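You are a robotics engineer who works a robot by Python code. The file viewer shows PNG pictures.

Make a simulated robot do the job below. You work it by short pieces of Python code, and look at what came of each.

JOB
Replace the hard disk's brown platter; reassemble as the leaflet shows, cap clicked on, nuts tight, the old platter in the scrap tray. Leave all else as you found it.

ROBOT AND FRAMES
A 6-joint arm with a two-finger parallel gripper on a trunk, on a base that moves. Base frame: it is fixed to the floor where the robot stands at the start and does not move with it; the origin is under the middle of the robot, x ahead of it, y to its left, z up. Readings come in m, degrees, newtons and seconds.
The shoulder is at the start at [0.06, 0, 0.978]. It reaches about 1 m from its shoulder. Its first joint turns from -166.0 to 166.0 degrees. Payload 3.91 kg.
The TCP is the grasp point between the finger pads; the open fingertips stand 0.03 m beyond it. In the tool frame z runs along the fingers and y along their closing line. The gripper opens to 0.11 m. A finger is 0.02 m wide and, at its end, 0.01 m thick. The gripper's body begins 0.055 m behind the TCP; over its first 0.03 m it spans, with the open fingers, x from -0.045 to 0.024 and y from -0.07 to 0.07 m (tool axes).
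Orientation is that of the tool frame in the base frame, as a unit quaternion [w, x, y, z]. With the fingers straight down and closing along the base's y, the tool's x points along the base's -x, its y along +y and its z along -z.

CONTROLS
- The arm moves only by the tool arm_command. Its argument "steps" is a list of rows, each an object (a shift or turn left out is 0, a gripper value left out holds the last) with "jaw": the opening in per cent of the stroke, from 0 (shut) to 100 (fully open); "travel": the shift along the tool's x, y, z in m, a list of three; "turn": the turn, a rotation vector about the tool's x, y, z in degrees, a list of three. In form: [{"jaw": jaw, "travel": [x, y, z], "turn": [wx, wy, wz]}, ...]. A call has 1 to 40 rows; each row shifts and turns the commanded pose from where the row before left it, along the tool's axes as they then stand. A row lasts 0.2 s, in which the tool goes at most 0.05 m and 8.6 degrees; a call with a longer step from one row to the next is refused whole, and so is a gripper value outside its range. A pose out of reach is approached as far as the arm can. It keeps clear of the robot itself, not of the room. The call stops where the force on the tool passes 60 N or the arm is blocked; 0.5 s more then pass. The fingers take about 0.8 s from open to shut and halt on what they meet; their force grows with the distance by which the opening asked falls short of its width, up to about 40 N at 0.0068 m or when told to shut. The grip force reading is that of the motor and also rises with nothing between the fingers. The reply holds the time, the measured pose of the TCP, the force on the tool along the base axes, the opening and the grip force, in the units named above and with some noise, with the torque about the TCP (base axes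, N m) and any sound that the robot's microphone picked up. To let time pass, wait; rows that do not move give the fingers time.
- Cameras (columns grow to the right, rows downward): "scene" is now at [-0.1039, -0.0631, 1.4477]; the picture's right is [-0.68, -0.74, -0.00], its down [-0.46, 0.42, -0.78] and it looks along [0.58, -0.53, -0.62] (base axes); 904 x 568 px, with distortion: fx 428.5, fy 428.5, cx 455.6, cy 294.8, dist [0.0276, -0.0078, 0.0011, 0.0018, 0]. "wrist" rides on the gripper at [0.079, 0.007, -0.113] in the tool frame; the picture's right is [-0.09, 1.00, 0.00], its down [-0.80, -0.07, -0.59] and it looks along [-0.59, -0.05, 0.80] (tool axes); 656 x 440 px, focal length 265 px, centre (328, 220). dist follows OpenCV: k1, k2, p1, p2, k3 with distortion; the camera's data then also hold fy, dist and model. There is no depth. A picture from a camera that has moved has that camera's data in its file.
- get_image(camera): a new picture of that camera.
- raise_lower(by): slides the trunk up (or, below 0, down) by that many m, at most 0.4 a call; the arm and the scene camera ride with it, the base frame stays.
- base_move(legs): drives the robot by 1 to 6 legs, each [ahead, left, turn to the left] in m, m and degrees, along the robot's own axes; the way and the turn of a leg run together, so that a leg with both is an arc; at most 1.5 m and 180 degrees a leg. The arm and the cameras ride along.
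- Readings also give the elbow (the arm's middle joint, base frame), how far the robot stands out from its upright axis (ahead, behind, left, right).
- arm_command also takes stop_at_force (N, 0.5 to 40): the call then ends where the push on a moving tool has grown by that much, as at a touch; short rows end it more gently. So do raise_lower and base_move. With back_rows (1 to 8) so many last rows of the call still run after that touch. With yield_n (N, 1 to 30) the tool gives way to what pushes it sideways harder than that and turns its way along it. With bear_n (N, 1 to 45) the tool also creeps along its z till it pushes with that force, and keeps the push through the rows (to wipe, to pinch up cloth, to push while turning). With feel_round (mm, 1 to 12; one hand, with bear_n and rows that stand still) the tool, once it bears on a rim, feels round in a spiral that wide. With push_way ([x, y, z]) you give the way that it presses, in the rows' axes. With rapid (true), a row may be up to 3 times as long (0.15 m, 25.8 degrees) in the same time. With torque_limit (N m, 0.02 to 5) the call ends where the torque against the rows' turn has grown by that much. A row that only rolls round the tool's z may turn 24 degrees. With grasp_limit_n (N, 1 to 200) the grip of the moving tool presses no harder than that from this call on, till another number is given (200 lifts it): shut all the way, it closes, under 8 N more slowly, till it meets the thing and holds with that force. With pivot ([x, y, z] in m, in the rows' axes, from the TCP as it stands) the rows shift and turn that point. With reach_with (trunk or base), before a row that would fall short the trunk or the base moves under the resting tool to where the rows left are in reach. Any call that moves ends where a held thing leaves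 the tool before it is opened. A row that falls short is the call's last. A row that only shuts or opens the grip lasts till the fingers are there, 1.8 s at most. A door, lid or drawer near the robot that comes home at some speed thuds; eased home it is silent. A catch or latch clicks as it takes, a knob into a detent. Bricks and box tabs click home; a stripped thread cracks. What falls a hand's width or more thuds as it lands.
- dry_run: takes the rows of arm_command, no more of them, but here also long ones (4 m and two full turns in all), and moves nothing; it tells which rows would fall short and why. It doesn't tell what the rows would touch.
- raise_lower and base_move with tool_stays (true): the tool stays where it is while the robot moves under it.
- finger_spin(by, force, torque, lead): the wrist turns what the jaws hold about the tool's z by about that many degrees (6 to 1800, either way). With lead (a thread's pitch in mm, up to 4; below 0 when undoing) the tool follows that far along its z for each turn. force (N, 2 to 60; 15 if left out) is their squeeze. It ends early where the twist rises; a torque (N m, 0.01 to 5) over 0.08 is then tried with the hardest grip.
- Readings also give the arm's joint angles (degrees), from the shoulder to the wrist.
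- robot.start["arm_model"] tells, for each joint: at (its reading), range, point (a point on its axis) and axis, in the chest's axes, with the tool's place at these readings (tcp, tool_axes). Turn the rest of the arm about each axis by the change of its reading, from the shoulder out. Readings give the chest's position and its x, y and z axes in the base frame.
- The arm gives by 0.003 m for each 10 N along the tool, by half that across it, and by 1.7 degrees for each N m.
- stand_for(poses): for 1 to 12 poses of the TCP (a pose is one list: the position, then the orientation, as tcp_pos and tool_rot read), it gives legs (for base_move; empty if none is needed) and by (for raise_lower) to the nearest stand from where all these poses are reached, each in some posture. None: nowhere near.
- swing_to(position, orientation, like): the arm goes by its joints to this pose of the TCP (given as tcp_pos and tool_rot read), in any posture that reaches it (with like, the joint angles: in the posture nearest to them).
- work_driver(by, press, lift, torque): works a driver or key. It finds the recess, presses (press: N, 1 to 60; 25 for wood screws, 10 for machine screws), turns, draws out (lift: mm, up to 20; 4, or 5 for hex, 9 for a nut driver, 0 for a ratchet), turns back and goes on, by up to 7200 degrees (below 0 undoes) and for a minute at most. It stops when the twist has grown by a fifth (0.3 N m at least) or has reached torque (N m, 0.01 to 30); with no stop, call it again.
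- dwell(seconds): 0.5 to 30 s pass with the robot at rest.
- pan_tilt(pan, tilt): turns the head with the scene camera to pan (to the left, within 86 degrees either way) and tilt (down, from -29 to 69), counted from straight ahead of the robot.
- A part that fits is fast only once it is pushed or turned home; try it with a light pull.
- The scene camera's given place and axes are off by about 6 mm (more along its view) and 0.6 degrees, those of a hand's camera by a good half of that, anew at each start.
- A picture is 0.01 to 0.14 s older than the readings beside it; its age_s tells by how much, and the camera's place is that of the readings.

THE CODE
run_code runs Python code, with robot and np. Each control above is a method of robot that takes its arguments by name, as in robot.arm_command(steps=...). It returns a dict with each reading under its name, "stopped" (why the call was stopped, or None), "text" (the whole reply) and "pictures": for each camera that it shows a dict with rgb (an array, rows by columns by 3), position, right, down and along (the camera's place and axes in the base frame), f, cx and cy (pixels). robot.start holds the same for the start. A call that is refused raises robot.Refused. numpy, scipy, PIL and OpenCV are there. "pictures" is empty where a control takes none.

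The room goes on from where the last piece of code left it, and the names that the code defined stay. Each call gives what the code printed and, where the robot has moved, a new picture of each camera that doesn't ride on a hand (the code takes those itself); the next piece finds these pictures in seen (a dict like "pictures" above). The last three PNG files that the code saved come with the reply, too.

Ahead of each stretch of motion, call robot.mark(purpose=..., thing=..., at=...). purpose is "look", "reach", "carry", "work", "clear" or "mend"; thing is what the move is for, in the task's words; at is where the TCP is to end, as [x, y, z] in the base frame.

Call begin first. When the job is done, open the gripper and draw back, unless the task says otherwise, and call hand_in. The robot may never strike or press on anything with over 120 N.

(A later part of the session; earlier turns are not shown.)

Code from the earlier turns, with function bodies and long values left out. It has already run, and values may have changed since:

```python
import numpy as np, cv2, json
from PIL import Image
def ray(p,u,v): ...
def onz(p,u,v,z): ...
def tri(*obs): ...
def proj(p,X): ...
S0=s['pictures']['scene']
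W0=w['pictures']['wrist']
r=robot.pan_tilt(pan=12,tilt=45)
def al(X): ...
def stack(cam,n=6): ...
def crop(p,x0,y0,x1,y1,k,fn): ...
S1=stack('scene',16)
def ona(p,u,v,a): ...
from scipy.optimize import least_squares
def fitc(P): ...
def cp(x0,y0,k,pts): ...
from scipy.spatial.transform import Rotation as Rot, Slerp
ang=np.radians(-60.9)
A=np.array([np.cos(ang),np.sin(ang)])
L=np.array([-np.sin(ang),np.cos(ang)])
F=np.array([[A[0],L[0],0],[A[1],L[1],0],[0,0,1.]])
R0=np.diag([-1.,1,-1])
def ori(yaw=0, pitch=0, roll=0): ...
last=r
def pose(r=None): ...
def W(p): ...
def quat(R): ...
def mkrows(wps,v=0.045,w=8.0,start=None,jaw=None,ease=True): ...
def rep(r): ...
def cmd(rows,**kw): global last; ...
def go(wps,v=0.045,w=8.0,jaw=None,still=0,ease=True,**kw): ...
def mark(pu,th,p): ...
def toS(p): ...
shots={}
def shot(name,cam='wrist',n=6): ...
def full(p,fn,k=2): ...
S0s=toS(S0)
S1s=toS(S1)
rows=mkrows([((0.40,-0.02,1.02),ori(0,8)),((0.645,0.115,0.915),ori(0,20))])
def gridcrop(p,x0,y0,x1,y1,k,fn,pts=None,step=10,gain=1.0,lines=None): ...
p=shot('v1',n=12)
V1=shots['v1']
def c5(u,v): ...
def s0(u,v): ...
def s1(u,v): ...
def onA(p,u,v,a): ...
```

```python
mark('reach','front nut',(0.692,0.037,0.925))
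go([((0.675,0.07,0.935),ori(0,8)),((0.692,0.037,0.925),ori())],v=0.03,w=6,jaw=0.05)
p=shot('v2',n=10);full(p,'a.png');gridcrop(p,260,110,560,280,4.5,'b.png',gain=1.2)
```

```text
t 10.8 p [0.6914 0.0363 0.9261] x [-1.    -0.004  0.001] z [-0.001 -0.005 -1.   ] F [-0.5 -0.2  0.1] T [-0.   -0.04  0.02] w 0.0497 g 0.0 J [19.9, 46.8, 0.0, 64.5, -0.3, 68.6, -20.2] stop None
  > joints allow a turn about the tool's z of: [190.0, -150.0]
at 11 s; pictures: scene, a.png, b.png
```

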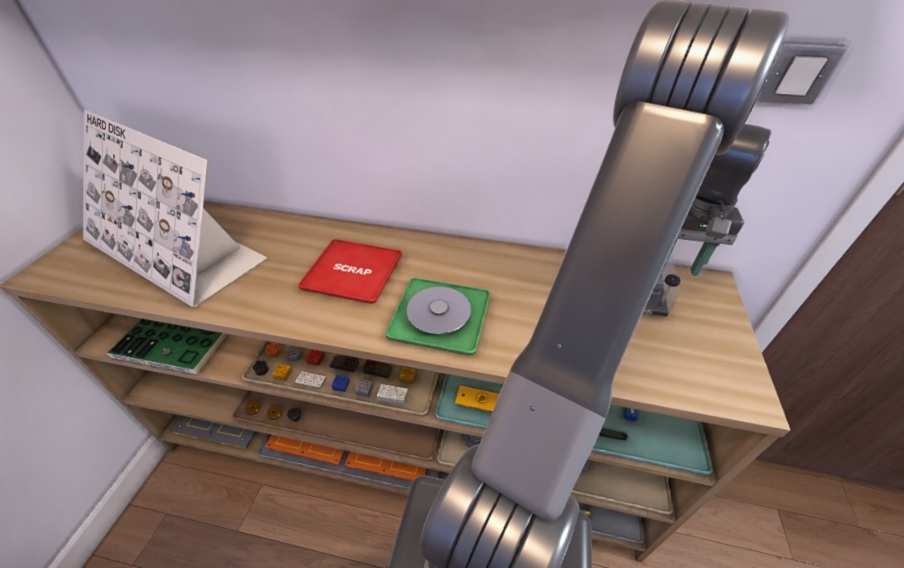

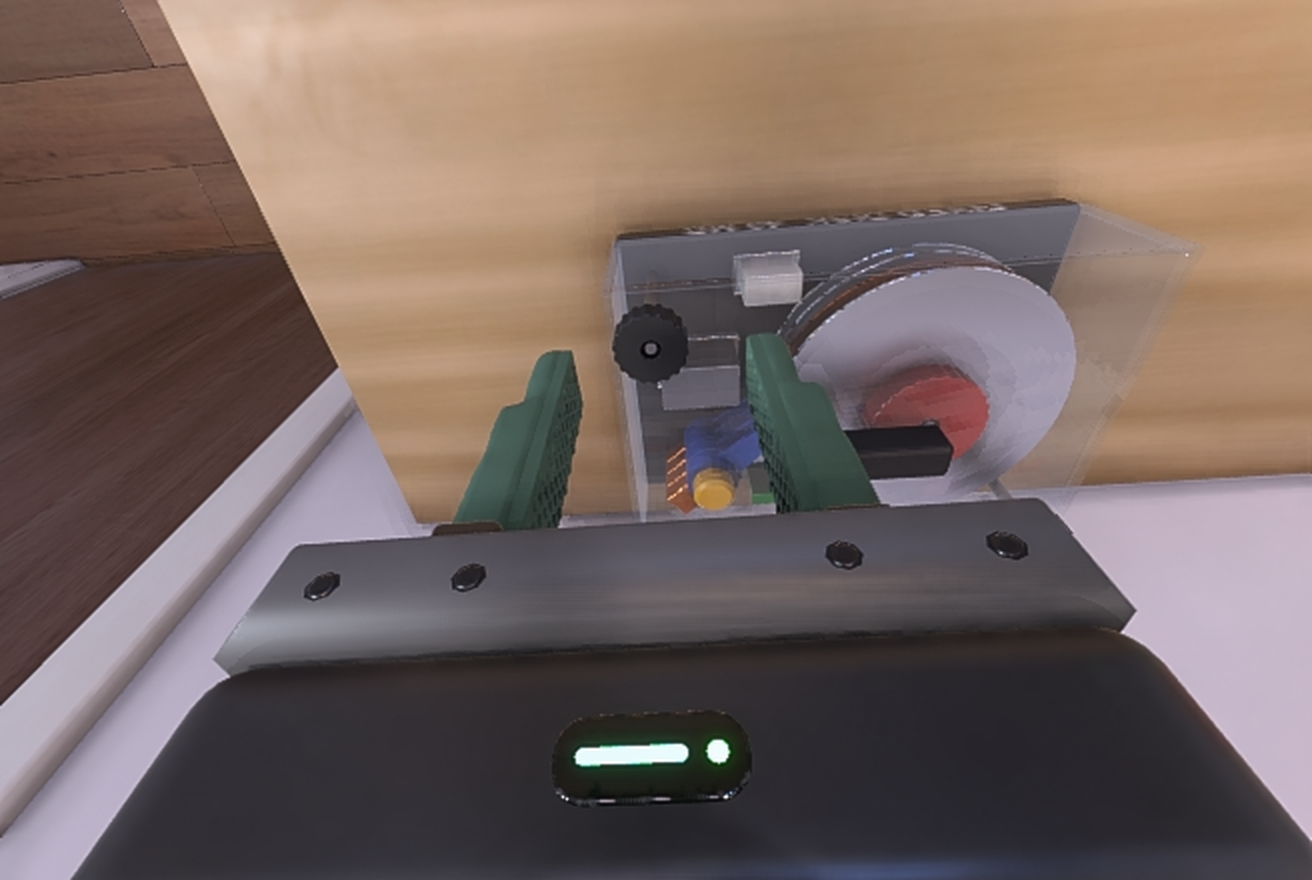

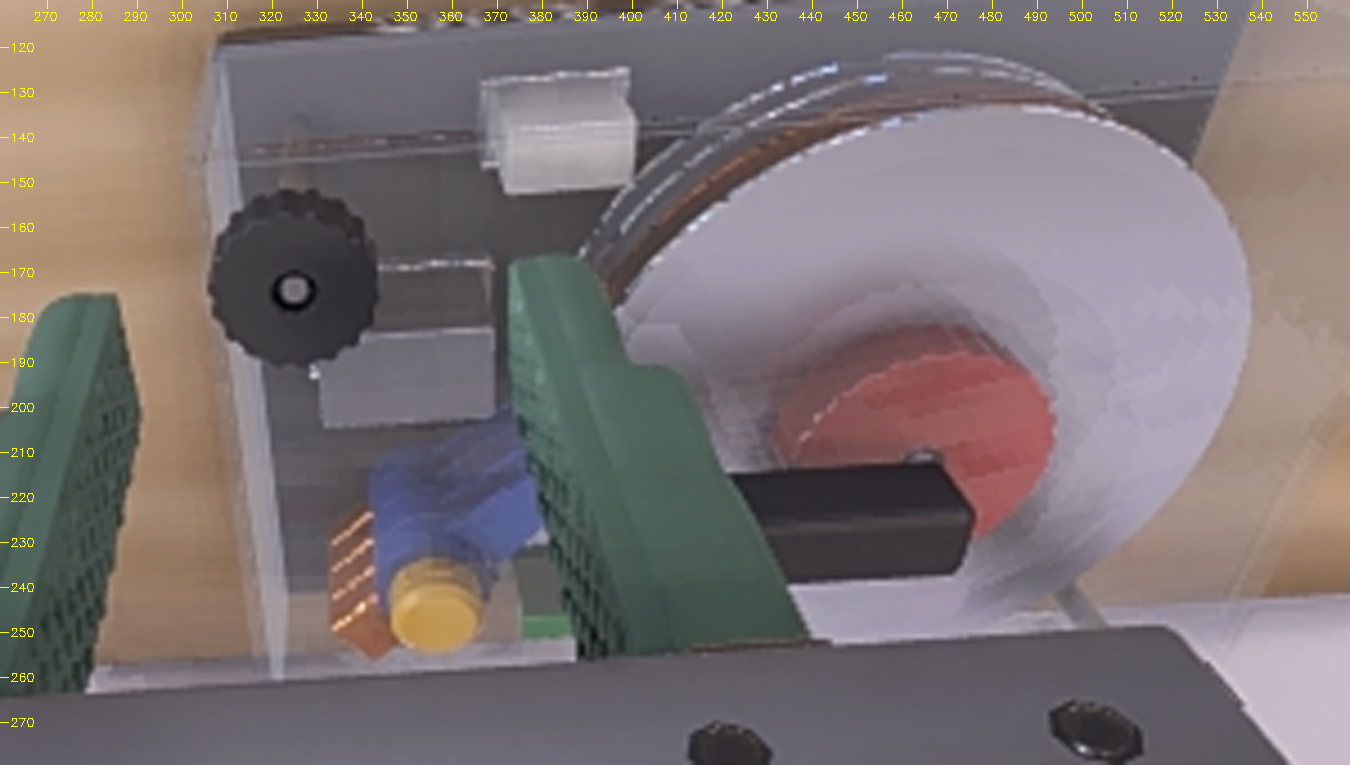

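```python
V2=shots['v2']
def camtool(p):
    t,R=p['tcp'];return R.T@(p['position']-t),R.T@np.stack([p['right'],p['down'],p['along']],1)
print(camtool(V1),camtool(V2))
def tp(p,x):t,R=p['tcp'];return t+R@np.array(x)
for V in (V1,V2):
    h=V['w']/2
    print(proj(V,[tp(V,(x,y,0.03)) for y in(-h,h) for x in (0.01,-0.01)]).round(1))
def pair(p,boxes,k,fn,gain=1.3):
    ims=[]
    for i,b in enumerate(boxes):
        pp=p[i] if isinstance(p,list) else p
        gridcrop(pp,*b,k,'t_.png',gain=gain,step=5);ims.append(np.array(Image.open('t_.png')))
    import os;os.remove('t_.png')
    h=max(i.shape[0] for i in ims)
    Image.fromarray(np.hstack([np.pad(i,((0,h-i.shape[0]),(0,4),(0,0))) for i in ims])).save(fn)
pair([V1,V1,V2,V2],[(215,170,250,215),(415,155,450,200),(262,168,297,213),(365,160,400,205)],11,'a.png')
pair([V2,V2,V1,V1],[(295,105,330,135),(520,90,555,120),(210,118,245,148),(425,98,460,128)],11,'b.png')
```

```text
(array([ 0.0786,  0.005 , -0.1118]), array([[-0.0889, -0.801 , -0.592 ],
       [ 0.996 , -0.0703, -0.0546],
       [ 0.0021, -0.5945,  0.8041]])) (array([ 0.0785,  0.0066, -0.112 ]), array([[-0.0894, -0.7998, -0.5935],
       [ 0.996 , -0.0726, -0.0522],
       [-0.0012, -0.5958,  0.8032]]))
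[[238.5 177.8]
 [247.5 205.7]
 [426.  162.6]
 [421.8 192.7]]
[[285.1 173.3]
 [290.9 201.8]
 [369.6 166.3]
 [369.5 195.7]]
at 11 s; pictures: a.png, b.png
```

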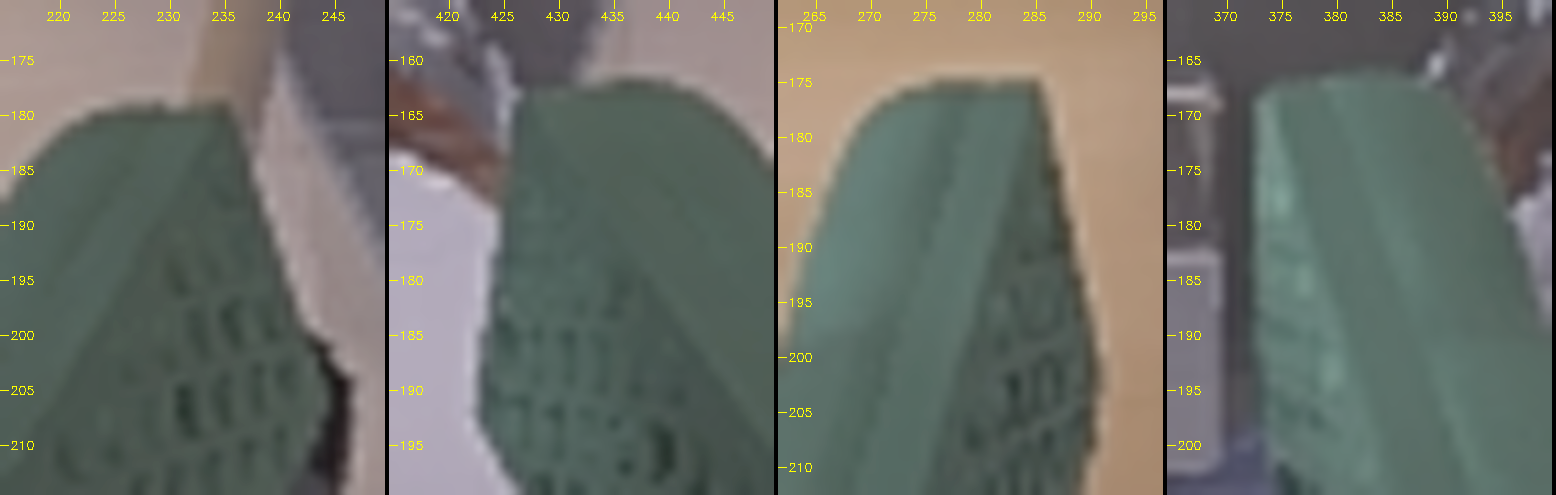

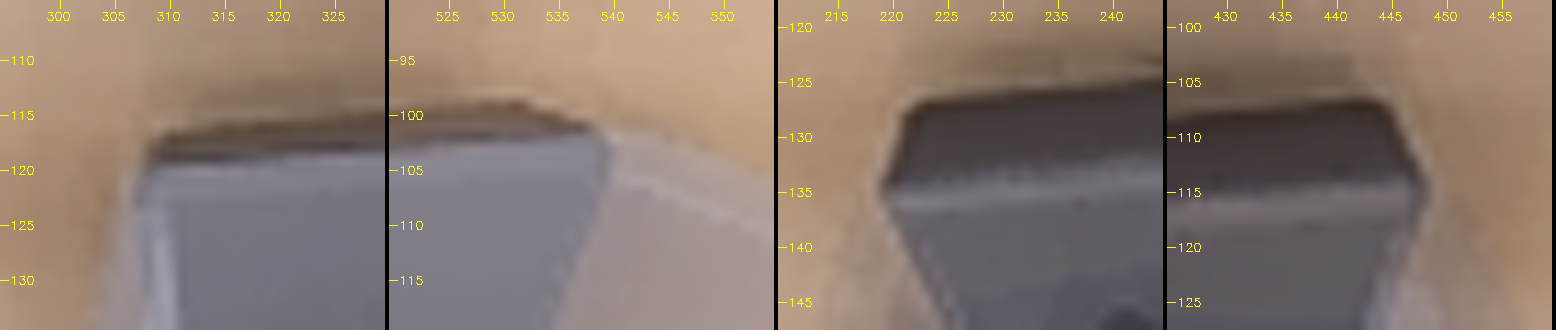

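```python
rs=[robot.get_image(camera='wrist') for i in range(8)]
print(rs[0].keys())
for q in rs:
    p=q['pictures']['wrist'];print(q.get('t'),q.get('tcp_pos'),q.get('tool_rot'),p['position'],p['right'],p['along'])
print(last['text'])
```

```text
dict_keys(['stopped', 'text', 'taken', 'pictures'])
None None None [ 0.3359 -0.5147  1.0382] [ 0.9121  0.4099 -0.0044] [ 0.2408 -0.5442 -0.8038]
None None None [ 0.3359 -0.5147  1.0382] [ 0.9121  0.4099 -0.0044] [ 0.2408 -0.5442 -0.8038]
None None None [ 0.3359 -0.5147  1.0382] [ 0.9121  0.4099 -0.0044] [ 0.2408 -0.5442 -0.8038]
None None None [ 0.3359 -0.5147  1.0382] [ 0.9121  0.4099 -0.0044] [ 0.2408 -0.5442 -0.8038]
None None None [ 0.3359 -0.5147  1.0382] [ 0.9121  0.4099 -0.0044] [ 0.2408 -0.5442 -0.8038]
None None None [ 0.3359 -0.5147  1.0382] [ 0.9121  0.4099 -0.0044] [ 0.2408 -0.5442 -0.8038]
None None None [ 0.3359 -0.5147  1.0382] [ 0.9121  0.4099 -0.0044] [ 0.2408 -0.5442 -0.8038]
None None None [ 0.3359 -0.5147  1.0382] [ 0.9121  0.4099 -0.0044] [ 0.2408 -0.5442 -0.8038]
t: 10.8
tcp_pos: [0.368, -0.5865, 0.9261]
tool_rot: [-0.002, 0.505, 0.863, -0.002]
ft_force: [-0.4, 0.4, 0.1]
ft_torque: [-0.04, -0.02, 0.02]
gripper_width: 0.0497
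grasp_force: 0.0
joint angles: [19.9, 46.8, 0.0, 64.5, -0.3, 68.6, -20.2]
elbow: [0.3804, -0.258, 1.3093]
joints allow a turn about the tool's z of: [190.0, -150.0]
trunk travel left (down, up): [-0.393, 0.147]
robot x, y, heading: [0.3057, 0.0646, -61.3]
stands out: [0.673, 0.28, 0.28, 0.322]
chest position: [0.3089, 0.0669, 0.9775]
chest axes: [[0.4844, -0.8749, -0.0015], [0.8749, 0.4844, 0.0008], [0.0001, -0.0017, 1.0]]
head pan, tilt: [12.0, 45.0]
at 11 s; pictures: none, as the robot has not moved
```

```python
CT=[camtool(V1),camtool(V2)]
for i in range(3):
    last=robot.dwell(seconds=0.5);p=shot('tmp',n=1);CT.append(camtool(p))
    print(pose()[0],last['tool_rot'],last['joint angles'],last['ft_force'],last['chest position'],p['position'],p['right'],p['along'])
print(V2['position'],V2['right'],V2['along'])
```

```text
[0.6914 0.0362 0.9261] [-0.001, 0.505, 0.863, -0.001] [19.9, 46.7, 0.0, 64.5, -0.2, 68.6, -20.2] [0.9, 0.2, -0.1] [0.3105, 0.0669, 0.9777] [0.613  0.0431 1.0382] [ 0.0854  0.9963 -0.0043] [ 0.5927 -0.0542 -0.8037]
[0.6914 0.0362 0.9261] [-0.001, 0.505, 0.863, -0.001] [19.9, 46.7, 0.0, 64.5, -0.2, 68.6, -20.2] [-0.2, 0.0, -0.2] [0.3105, 0.0669, 0.9777] [0.613  0.0431 1.0382] [ 0.0854  0.9963 -0.0042] [ 0.5927 -0.0542 -0.8037]
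[0.6914 0.0362 0.9261] [-0.001, 0.505, 0.863, -0.001] [19.9, 46.8, 0.0, 64.5, -0.2, 68.6, -20.2] [0.5, 0.2, -0.6] [0.3105, 0.0669, 0.9777] [0.613  0.0431 1.0382] [ 0.0854  0.9963 -0.0042] [ 0.5927 -0.0542 -0.8037]
[0.6131 0.0432 1.0382] [ 0.0854  0.9963 -0.0044] [ 0.5926 -0.0543 -0.8038]
at 12 s; pictures: scene
```

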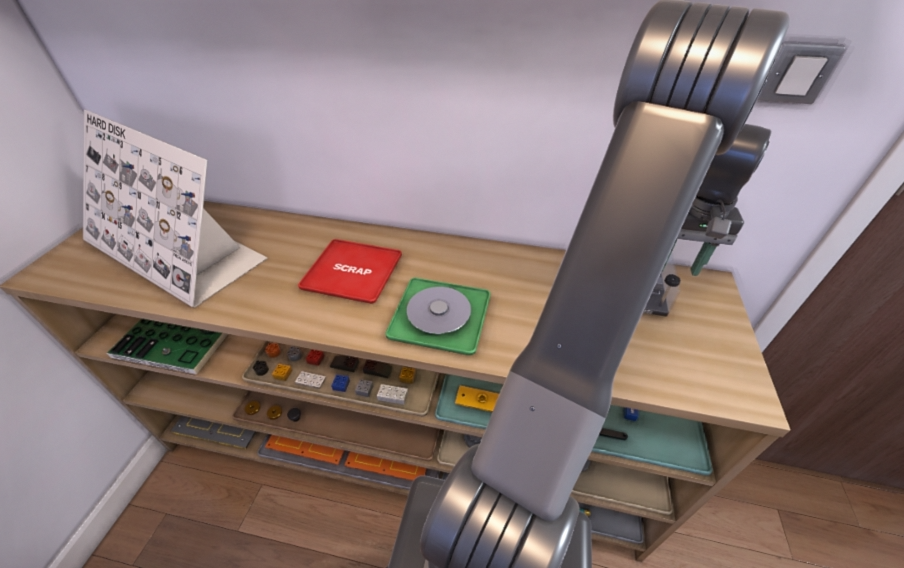

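```python
W0s=toS(W0);W0s['tcp']=pose(robot.start)
CT=[camtool(W0s),camtool(V1),camtool(V2)]
Mp0=np.mean([c[0] for c in CT],0);MR0=Rot.from_matrix([c[1] for c in CT]).mean().as_matrix()
print(Mp0,MR0)
fo=[(0.11,-1,1,235.5,179.2),(0.11,1,1,426.0,162.8),(0.11,1,-1,422.4,193),(0.0497,-1,1,285.5,174.7),(0.0497,-1,-1,291,201.5),(0.0497,1,1,372.5,167.8),(0.0497,1,-1,372.6,196.5)]
def pc(c): return np.array([328+264.9*c[0]/c[2],220+264.9*c[1]/c[2]])
def tcp_est(p):
    t,R=p['tcp'];Rc=np.stack([p['right'],p['down'],p['along']],1)
    R2=Rot.from_matrix(Rc@MR0.T).as_matrix();t2=p['position']-R2@Mp0
    return (t+t2)/2,Rot.from_matrix([R,R2]).mean().as_matrix()
obs={'FRt':{'v1':(219,135),'v2':(307.2,120)},'FLt':{'v1':(448.3,115),'v2':(540,102)},'FRb':{'v1':(221.5,127),'v2':(309,116.5)},'FLb':{'v1':(444.5,106.5),'v2':(532,98.5)},
 'yel':{'v1':(283.7,242.2),'v2':(356.8,246.2)},'post':{'v1':(241.8,148),'v2':(326,138.5)},'stud':{'v1':(369.7,220.6),'v2':(465,211.8)},
 'filtA':{'v1':(282.5,169.6),'v2':(371.8,152.2)},'filtB':{'v1':(309,168),'v2':(400.3,150.6)},'magB':{'v1':(289.5,205.3),'v2':(369.2,201.6)},'magC':{'v1':(286.3,192.7),'v2':(369,182.2)}}
def ba(obs,verbose=True):
    names=list(obs);vs=sorted({v for o in obs.values() for v in o})
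    E={v:tcp_est(shots[v]) for v in vs}
    X0=np.array([tri(*[(shots[v],*uv) for v,uv in obs[n].items()])[0] for n in names])
    def f(x):
        Mp=Mp0+x[:3];MR=Rot.from_rotvec(x[3:6]).as_matrix()@MR0
        res=[x[:3]/0.002,x[3:6]/np.radians(0.3),[x[6]/0.001,x[7]/0.001]]
        for w_,sy,sx,u,v in fo:
            res.append((pc(MR.T@(np.array([sx*(0.01-x[7]),sy*(w_/2+x[6]),0.03])-Mp))-[u,v])/0.6)
        C={}
        for i,v in enumerate(vs):
            e=x[8+6*i:14+6*i];res+= [e[:3]/0.0005,e[3:]/np.radians(0.12)]
            t=E[v][0]+e[:3];R=Rot.from_rotvec(e[3:]).as_matrix()@E[v][1];C[v]=(t+R@Mp,R@MR)
        X=x[8+6*len(vs):].reshape(-1,3)
        for n,Xn in zip(names,X):
            for v,uv in obs[n].items():res.append((pc(C[v][1].T@(Xn-C[v][0]))-uv)/0.6)
        return np.concatenate(res)
    r=least_squares(f,np.r_[np.zeros(8+6*len(vs)),X0.ravel()],x_scale=0.001,loss='soft_l1')
    x=r.x;X=dict(zip(names,x[8+6*len(vs):].reshape(-1,3)))
    if verbose:
        print('mount',x[:3],np.degrees(x[3:6]),x[6:8],'cost',r.cost)
        for i,v in enumerate(vs):print(v,x[8+6*i:11+6*i],np.degrees(x[11+6*i:14+6*i]))
        for n in names:print(n,X[n])
    return Mp0+x[:3],Rot.from_rotvec(x[3:6]).as_matrix()@MR0,X
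Mp,MR,X=ba(obs)
def cal(p):
    t,R=tcp_est(p);q=dict(p);Rc=R@MR
    q.update(position=t+R@Mp,right=Rc[:,0],down=Rc[:,1],along=Rc[:,2],est=(t,R));return q
C2=cal(V2);print(C2['est'])
for z in (0.865,0.87,0.875):print(onz(C2,325,173.7,z),onz(C2,306,172.5,z),onz(C2,343.8,172.5,z))
```

```text
[ 0.0788  0.006  -0.1121] [[-0.0889 -0.8005 -0.5927]
 [ 0.996  -0.0713 -0.0531]
 [ 0.0003 -0.5951  0.8036]]
mount [-0.0005 -0.0003  0.0014] [0.0253 0.0255 0.0016] [0.0006 0.0003] cost 5.235907492897874
v1 [0.0001 0.0001 0.    ] [-0.0253 -0.0063  0.0235]
v2 [-0.0001 -0.0001 -0.    ] [ 0.0238  0.0069 -0.0153]
FRt [0.6803 0.0173 0.7943]
FLt [0.682  0.217  0.7945]
FRb [0.6799 0.018  0.7839]
FLb [0.6815 0.2169 0.7832]
yel [0.7863 0.0546 0.8474]
post [0.6983 0.0319 0.7931]
stud [0.7515 0.1471 0.8503]
filtA [0.704  0.0711 0.8201]
filtB [0.7043 0.095  0.8208]
magB [0.7502 0.0683 0.8255]
magC [0.7306 0.0686 0.8245]
(array([0.6916, 0.0367, 0.9261]), array([[-1.    , -0.0038, -0.0009],
       [-0.0038,  1.    , -0.0048],
       [ 0.001 , -0.0048, -1.    ]]))
[0.6988 0.0322 0.865 ] [0.6967 0.0188 0.865 ] [0.6989 0.0457 0.865 ]
[0.6963 0.0325 0.87  ] [0.6943 0.0195 0.87  ] [0.6964 0.0456 0.87  ]
[0.6938 0.0328 0.875 ] [0.6919 0.0202 0.875 ] [0.694  0.0455 0.875 ]
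at 12 s; pictures: none, as the robot has not moved
```

```python
Sn=toS(seen['scene'])
pair([S0s,Sn],[(535,90,615,130),(745,30,860,115)],8,'b.png')
print([onz(C2,u,v,0.782) for u,v in((281,257),(560,241.5),(650,238))])
mark('reach','front nut',(0.698,0.0322,0.888))
rows=mkrows([((0.698,0.0322,0.903),ori())],v=0.012,jaw=0.042)
cmd(rows)
p=shot('v3');gridcrop(p,260,130,400,260,7,'a.png',gain=1.3)
C=cal(p);print(C['est'])
```

```text
[array([ 0.8571, -0.0426,  0.782 ]), array([0.8585, 0.3147, 0.782 ]), array([0.8614, 0.4234, 0.782 ])]
t 13.4 p [0.6986 0.0315 0.9032] x [-1.     0.008  0.002] z [-0.002 -0.001 -1.   ] F [-1.1 -0.4  0.2] T [ 0.02 -0.    0.01] w 0.0417 g 0.1 J [20.1, 49.3, 0.0, 63.5, -0.2, 67.0, -19.8] stop None
  > joints allow a turn about the tool's z of: [190.0, -150.0]
(array([0.6991, 0.032 , 0.9033]), array([[-1.    ,  0.0061, -0.0021],
       [ 0.0061,  1.    , -0.0021],
       [ 0.0021, -0.0021, -1.    ]]))
at 13 s; pictures: scene, b.png, a.png
```

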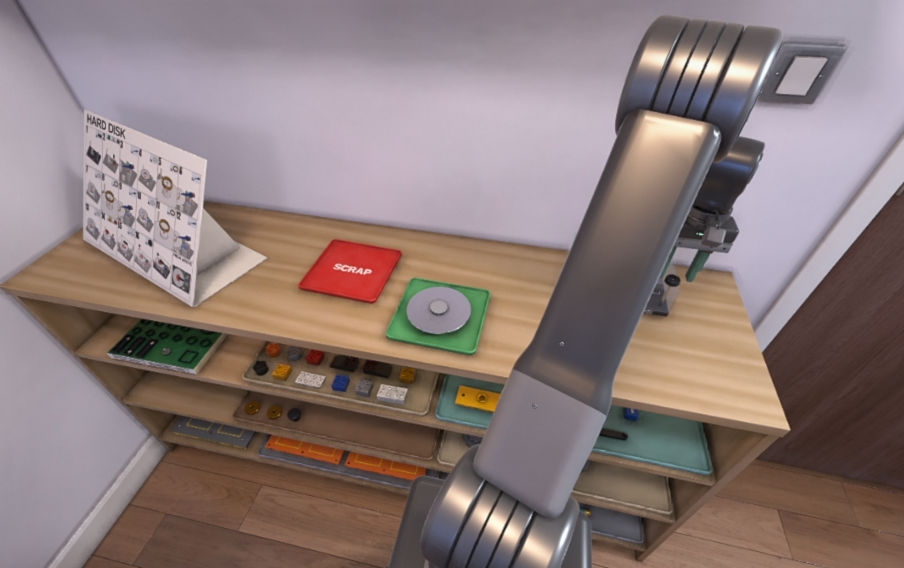

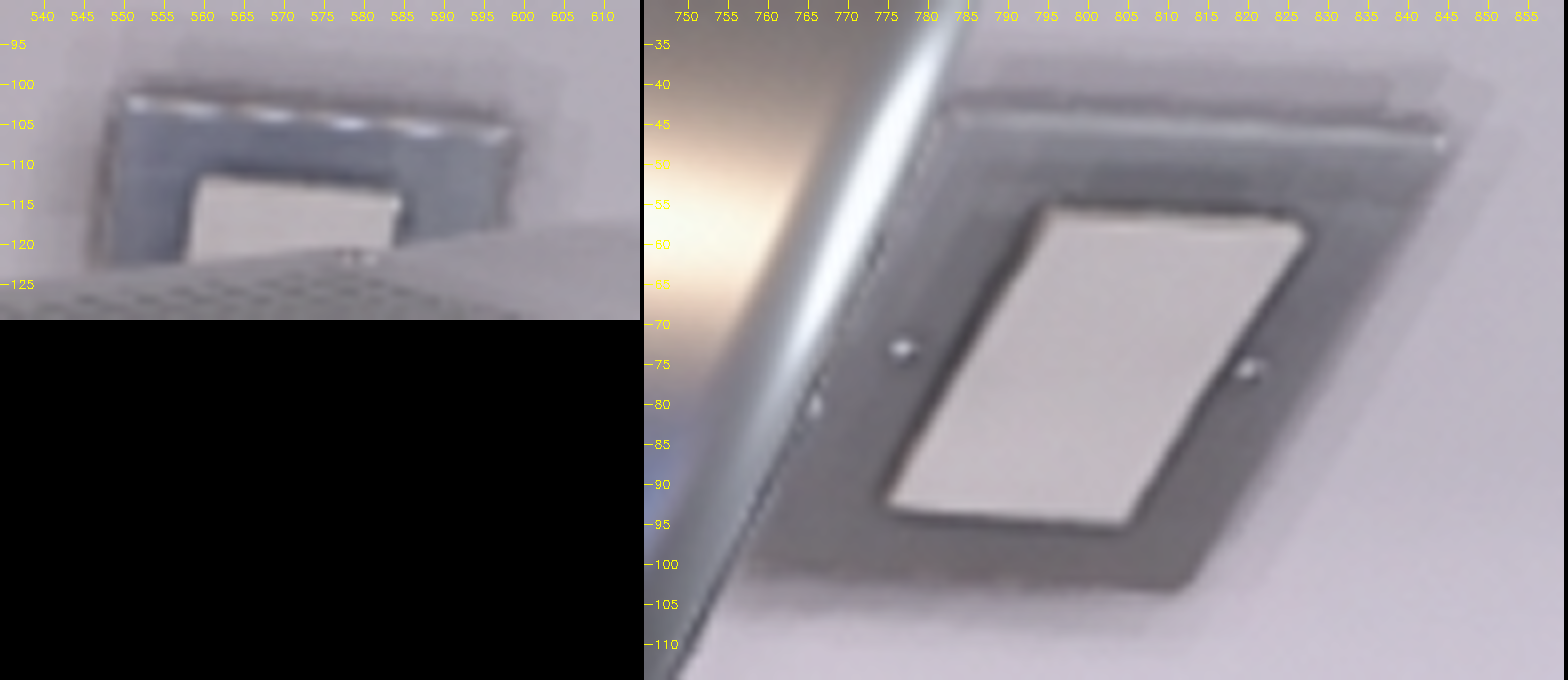

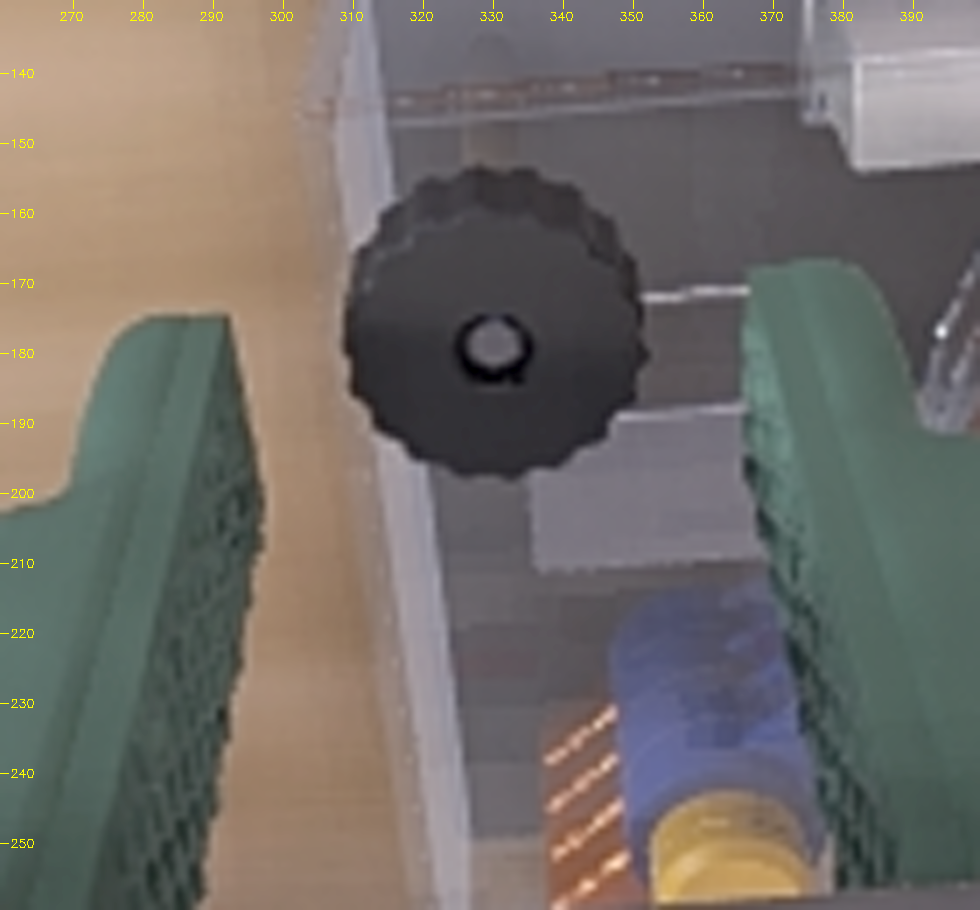

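```python
print(tri((S0s,559.3,111.7),(Sn,794.5,55.5)),tri((S0s,584.5,113.8),(Sn,827,58)),tri((S0s,599,104),(Sn,845.5,44)))
for z in (0.864,0.866,0.868):print(onz(C,330.1,179.3,z))
rows=[{'travel':[0,0,0.004]}]*3+[{'travel':[0,0,0.0015]}]*6+[{'travel':[0,0,-0.002]}]
cmd(rows,stop_at_force=3,back_rows=1)
p=shot('v4');gridcrop(p,260,130,400,260,7,'a.png',gain=1.3)
C=cal(p);print(C['est'])
```

```text
(array([ 0.8445, -0.0401,  1.2203]), [0.0008521527942385699, 0.0008521527942383004]) (array([ 0.8428, -0.0849,  1.2201]), [0.0014790520960879672, 0.0014790520960878363]) (array([ 0.8571, -0.1059,  1.2355]), [0.0005708046640993072, 0.0005708046640993782])
[0.6996 0.0319 0.864 ]
[0.6985 0.032  0.866 ]
[0.6975 0.032  0.868 ]
t 16.1 p [0.6983 0.0325 0.89  ] x [-1.     0.008  0.002] z [-0.002 -0.001 -1.   ] F [-0.8  0.4  0.3] T [-0.03 -0.01 -0.04] w 0.0417 g 0.0 J [20.1, 50.4, 0.0, 64.2, -0.2, 65.3, -19.9] stop None
  > joints allow a turn about the tool's z of: [190.0, -150.0]
  > a touch in row 8; it went on from row 10
(array([0.6985, 0.0329, 0.8896]), array([[-1.    ,  0.0057, -0.0018],
       [ 0.0057,  1.    , -0.0011],
       [ 0.0018, -0.0011, -1.    ]]))
at 16 s; pictures: scene, a.png
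```

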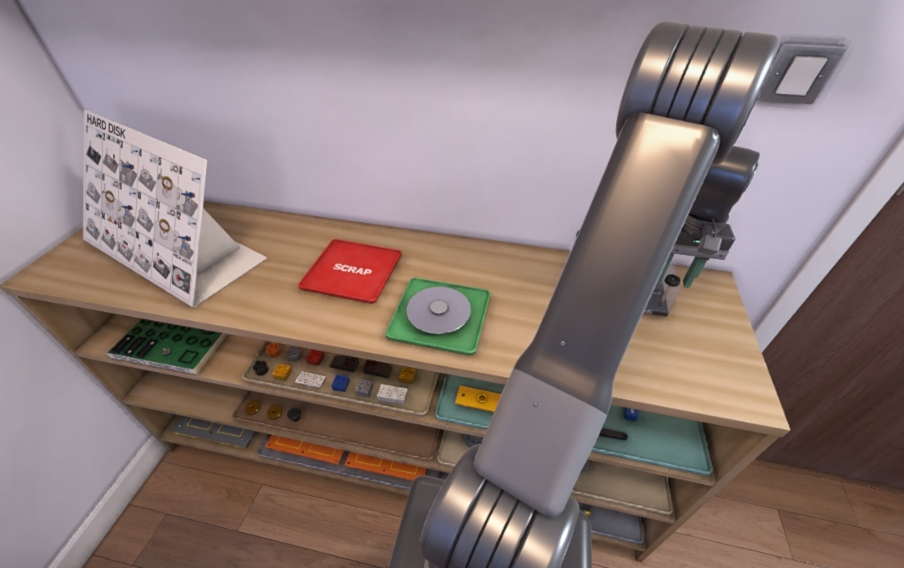

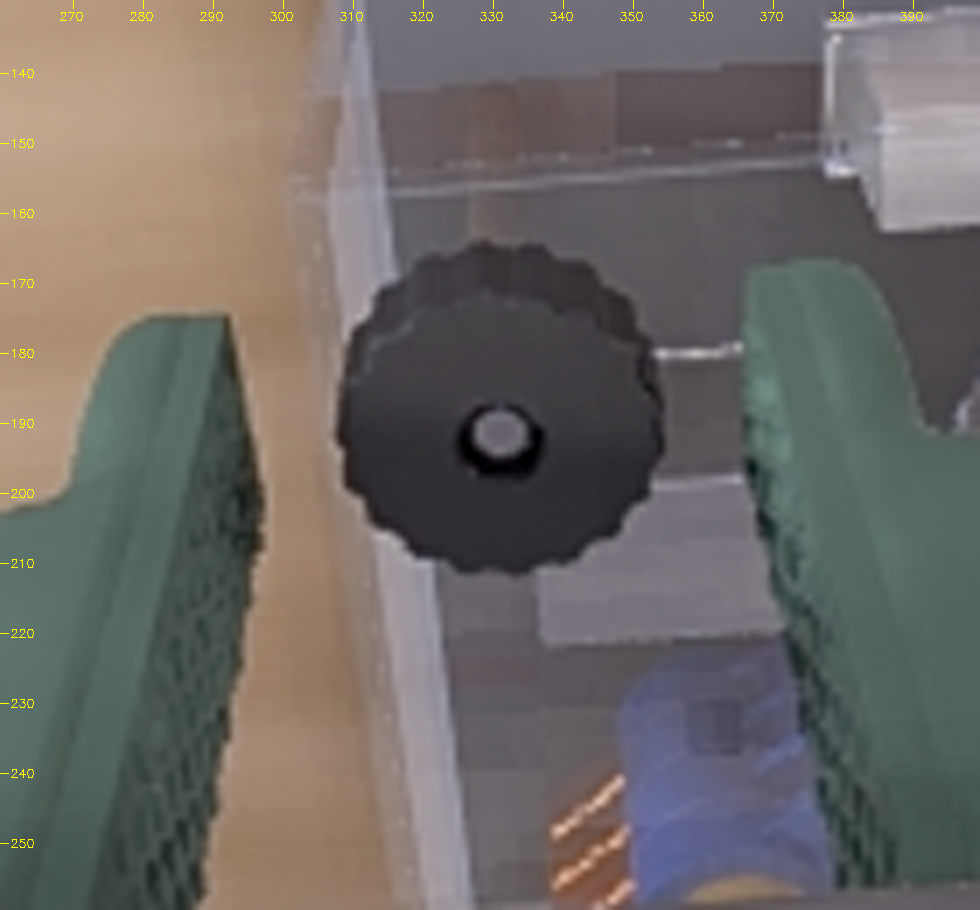

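```python
for z in (0.866,0.868,0.87):print(onz(C,331.1,192.3,z),np.linalg.norm(onz(C,307.7,192.5,z)-onz(C,354.6,190,z)))
mark('work','front nut',pose()[0])
last=robot.finger_spin(by=-360,force=20,torque=1.0,lead=-1.0);rep(last)
p=shot('v5');gridcrop(p,260,130,400,260,7,'a.png',gain=1.3);full(p,'b.png',1.5)
```

```text
[0.6992 0.0333 0.866 ] 0.02741057407697704
[0.698  0.0334 0.868 ] 0.027002635117312206
[0.6968 0.0335 0.87  ] 0.02659469615764738
t 49.2 p [0.6965 0.0336 0.8899] x [-1.     0.    -0.006] z [ 0.006  0.001 -1.   ] F [-0.1 -0.4 -0.7] T [-0.01  0.04 -0.02] w 0.0412 g 0.1 J [20.3, 49.9, 0.0, 64.8, 0.3, 64.9, -20.6] stop None
  > mean force: [0.25, -0.01, -0.06]
  > fingers rolled: -360.0
  > strokes: 4
at 49 s; pictures: scene, a.png, b.png
```

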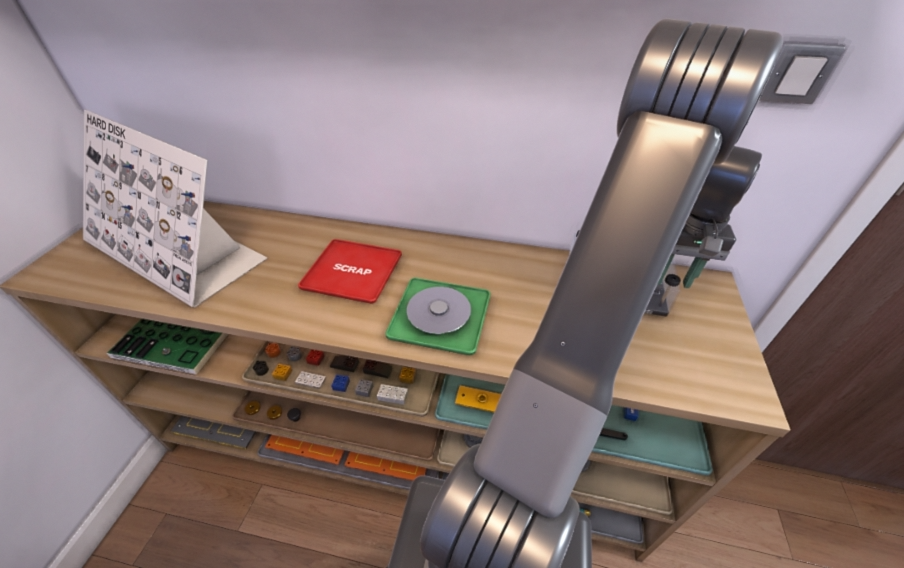

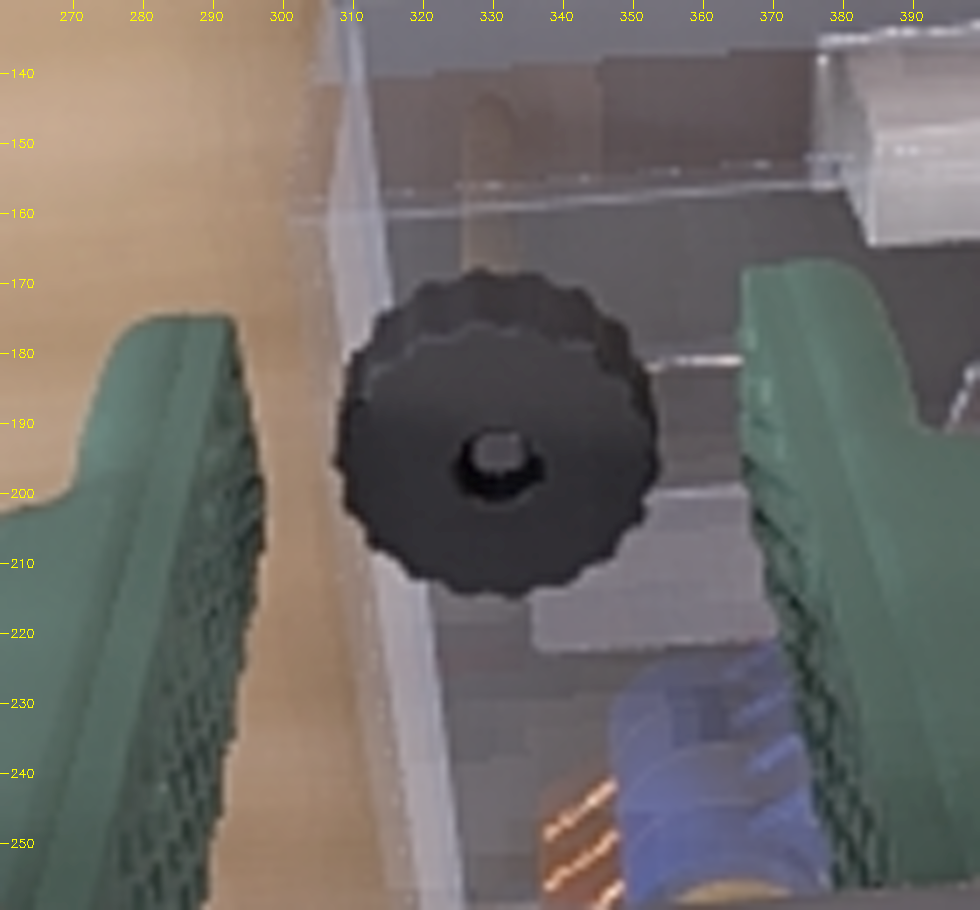

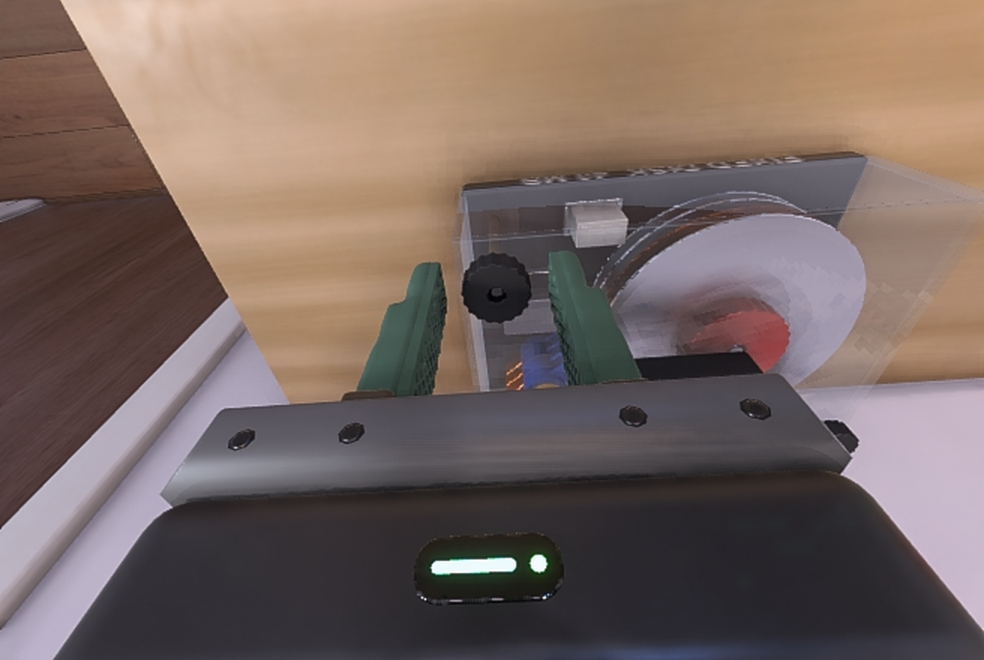

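```python
C=cal(p);print(C['est'],onz(C,330.6,195.9,0.869))
last=robot.finger_spin(by=-1800,force=15,torque=1.0,lead=-1.0);rep(last)
p=shot('v6');gridcrop(p,260,130,400,260,7,'a.png',gain=1.3);full(p,'b.png',1.5)
```

```text
(array([0.6964, 0.0328, 0.8897]), array([[-1.    ,  0.0001,  0.0055],
       [ 0.0002,  1.    ,  0.0034],
       [-0.0055,  0.0034, -1.    ]])) [0.698  0.0329 0.869 ]
t 113.0 p [0.6954 0.0334 0.8922] x [ 0.644 -0.765 -0.008] z [-0.007  0.005 -1.   ] F [-0.1  0.3 -0.4] T [-0.02  0.03  0.02] w 0.0411 g 0.0 J [20.3, 50.1, 0.0, 64.1, 0.2, 66.2, -150.6] stop None
  > mean force: [0.28, -0.55, -0.08]
  > fingers rolled: -850.0
  > strokes: 6
at 113 s; pictures: scene, a.png, b.png
```

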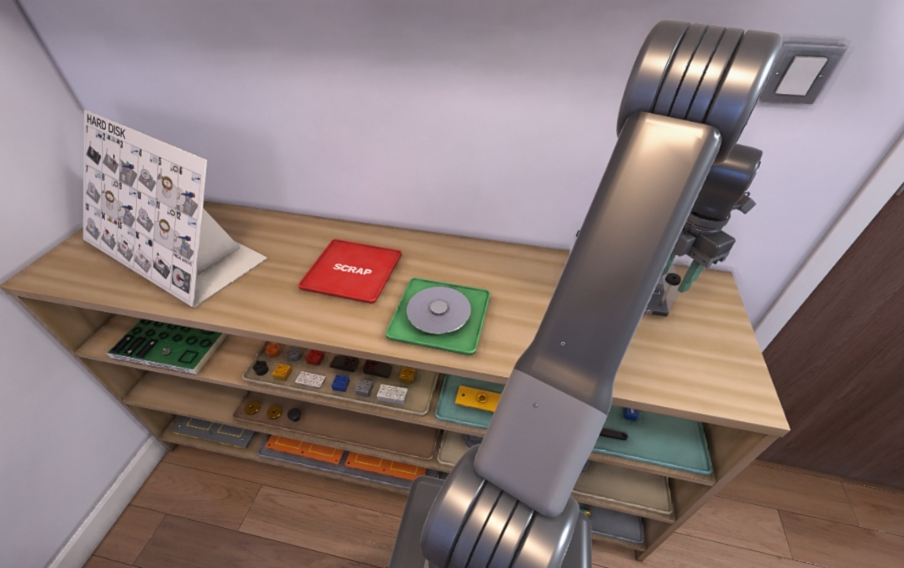

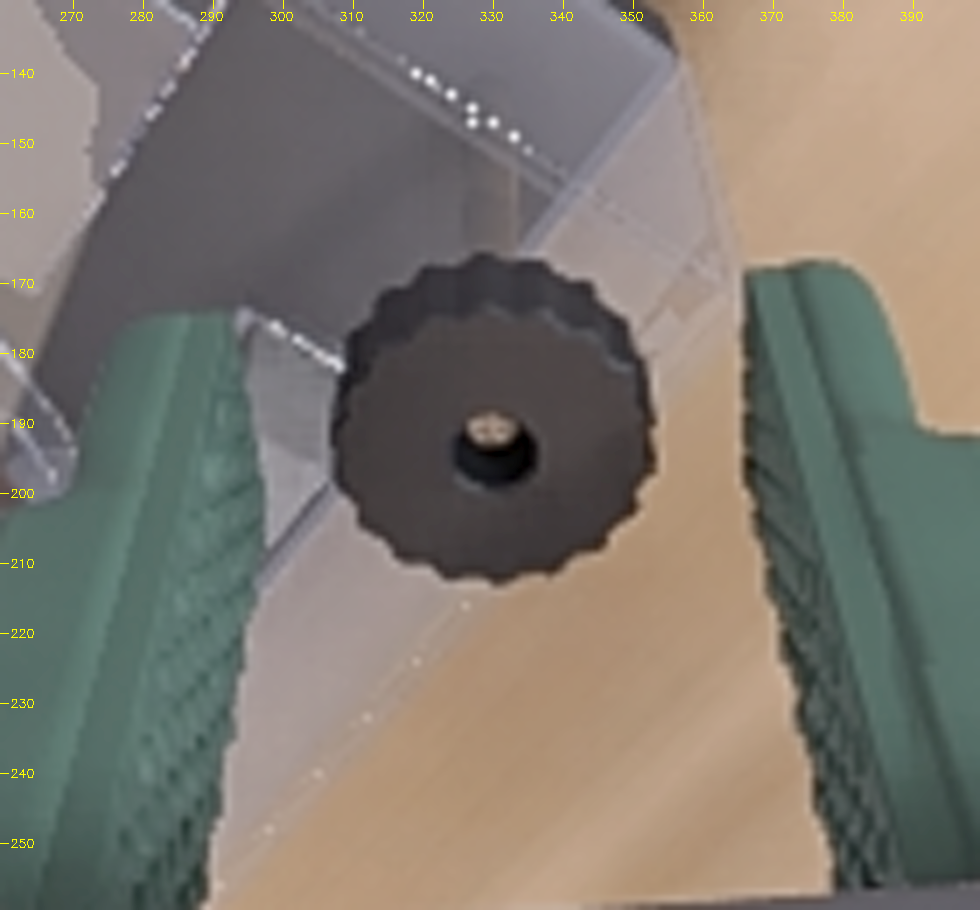

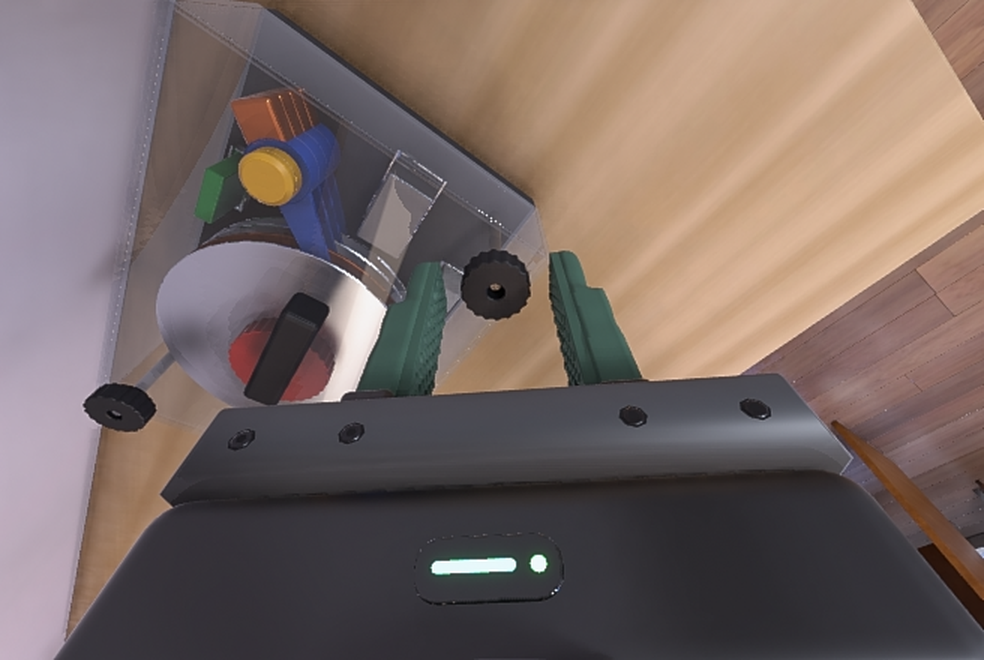

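```python
print(last['text'])
C6=cal(shots['v6']);print(C6['est'],onz(C6,330.3,194,0.8712))
pts=proj(C6,[X[k] for k in X])
gridcrop(shots['v6'],40,0,380,300,4,'a.png',gain=1.3,pts=pts,step=20)
C5=cal(shots['v5']);gridcrop(shots['v5'],280,90,640,310,4,'b.png',gain=1.3,pts=proj(C5,[X[k] for k in X]),step=20)
crop(S0,570,100,800,420,4,'c.png')
```

```text
t: 113.0
tcp_pos: [0.3674, -0.5914, 0.8922]
tool_rot: [0.003, -0.568, 0.823, 0.003]
ft_force: [0.2, 0.2, -0.4]
mean force: [0.28, -0.55, -0.08]
ft_torque: [0.02, 0.03, 0.02]
gripper_width: 0.0411
grasp_force: 0.0
joint angles: [20.3, 50.1, 0.0, 64.1, 0.2, 66.2, -150.6]
elbow: [0.3814, -0.2764, 1.2927]
trunk travel left (down, up): [-0.393, 0.147]
robot x, y, heading: [0.3057, 0.0646, -61.3]
stands out: [0.681, 0.28, 0.28, 0.361]
chest position: [0.3105, 0.0669, 0.9777]
chest axes: [[0.4844, -0.8749, -0.0015], [0.8749, 0.4844, 0.0008], [0.0, -0.0018, 1.0]]
head pan, tilt: [12.0, 45.0]
fingers rolled: -850.0
strokes: 6
(array([0.6955, 0.0321, 0.8922]), array([[ 0.645 , -0.7642, -0.0066],
       [-0.7642, -0.645 ,  0.0048],
       [-0.008 ,  0.002 , -1.    ]])) [0.6951 0.0325 0.8712]
at 113 s; pictures: a.png, b.png, c.png
```

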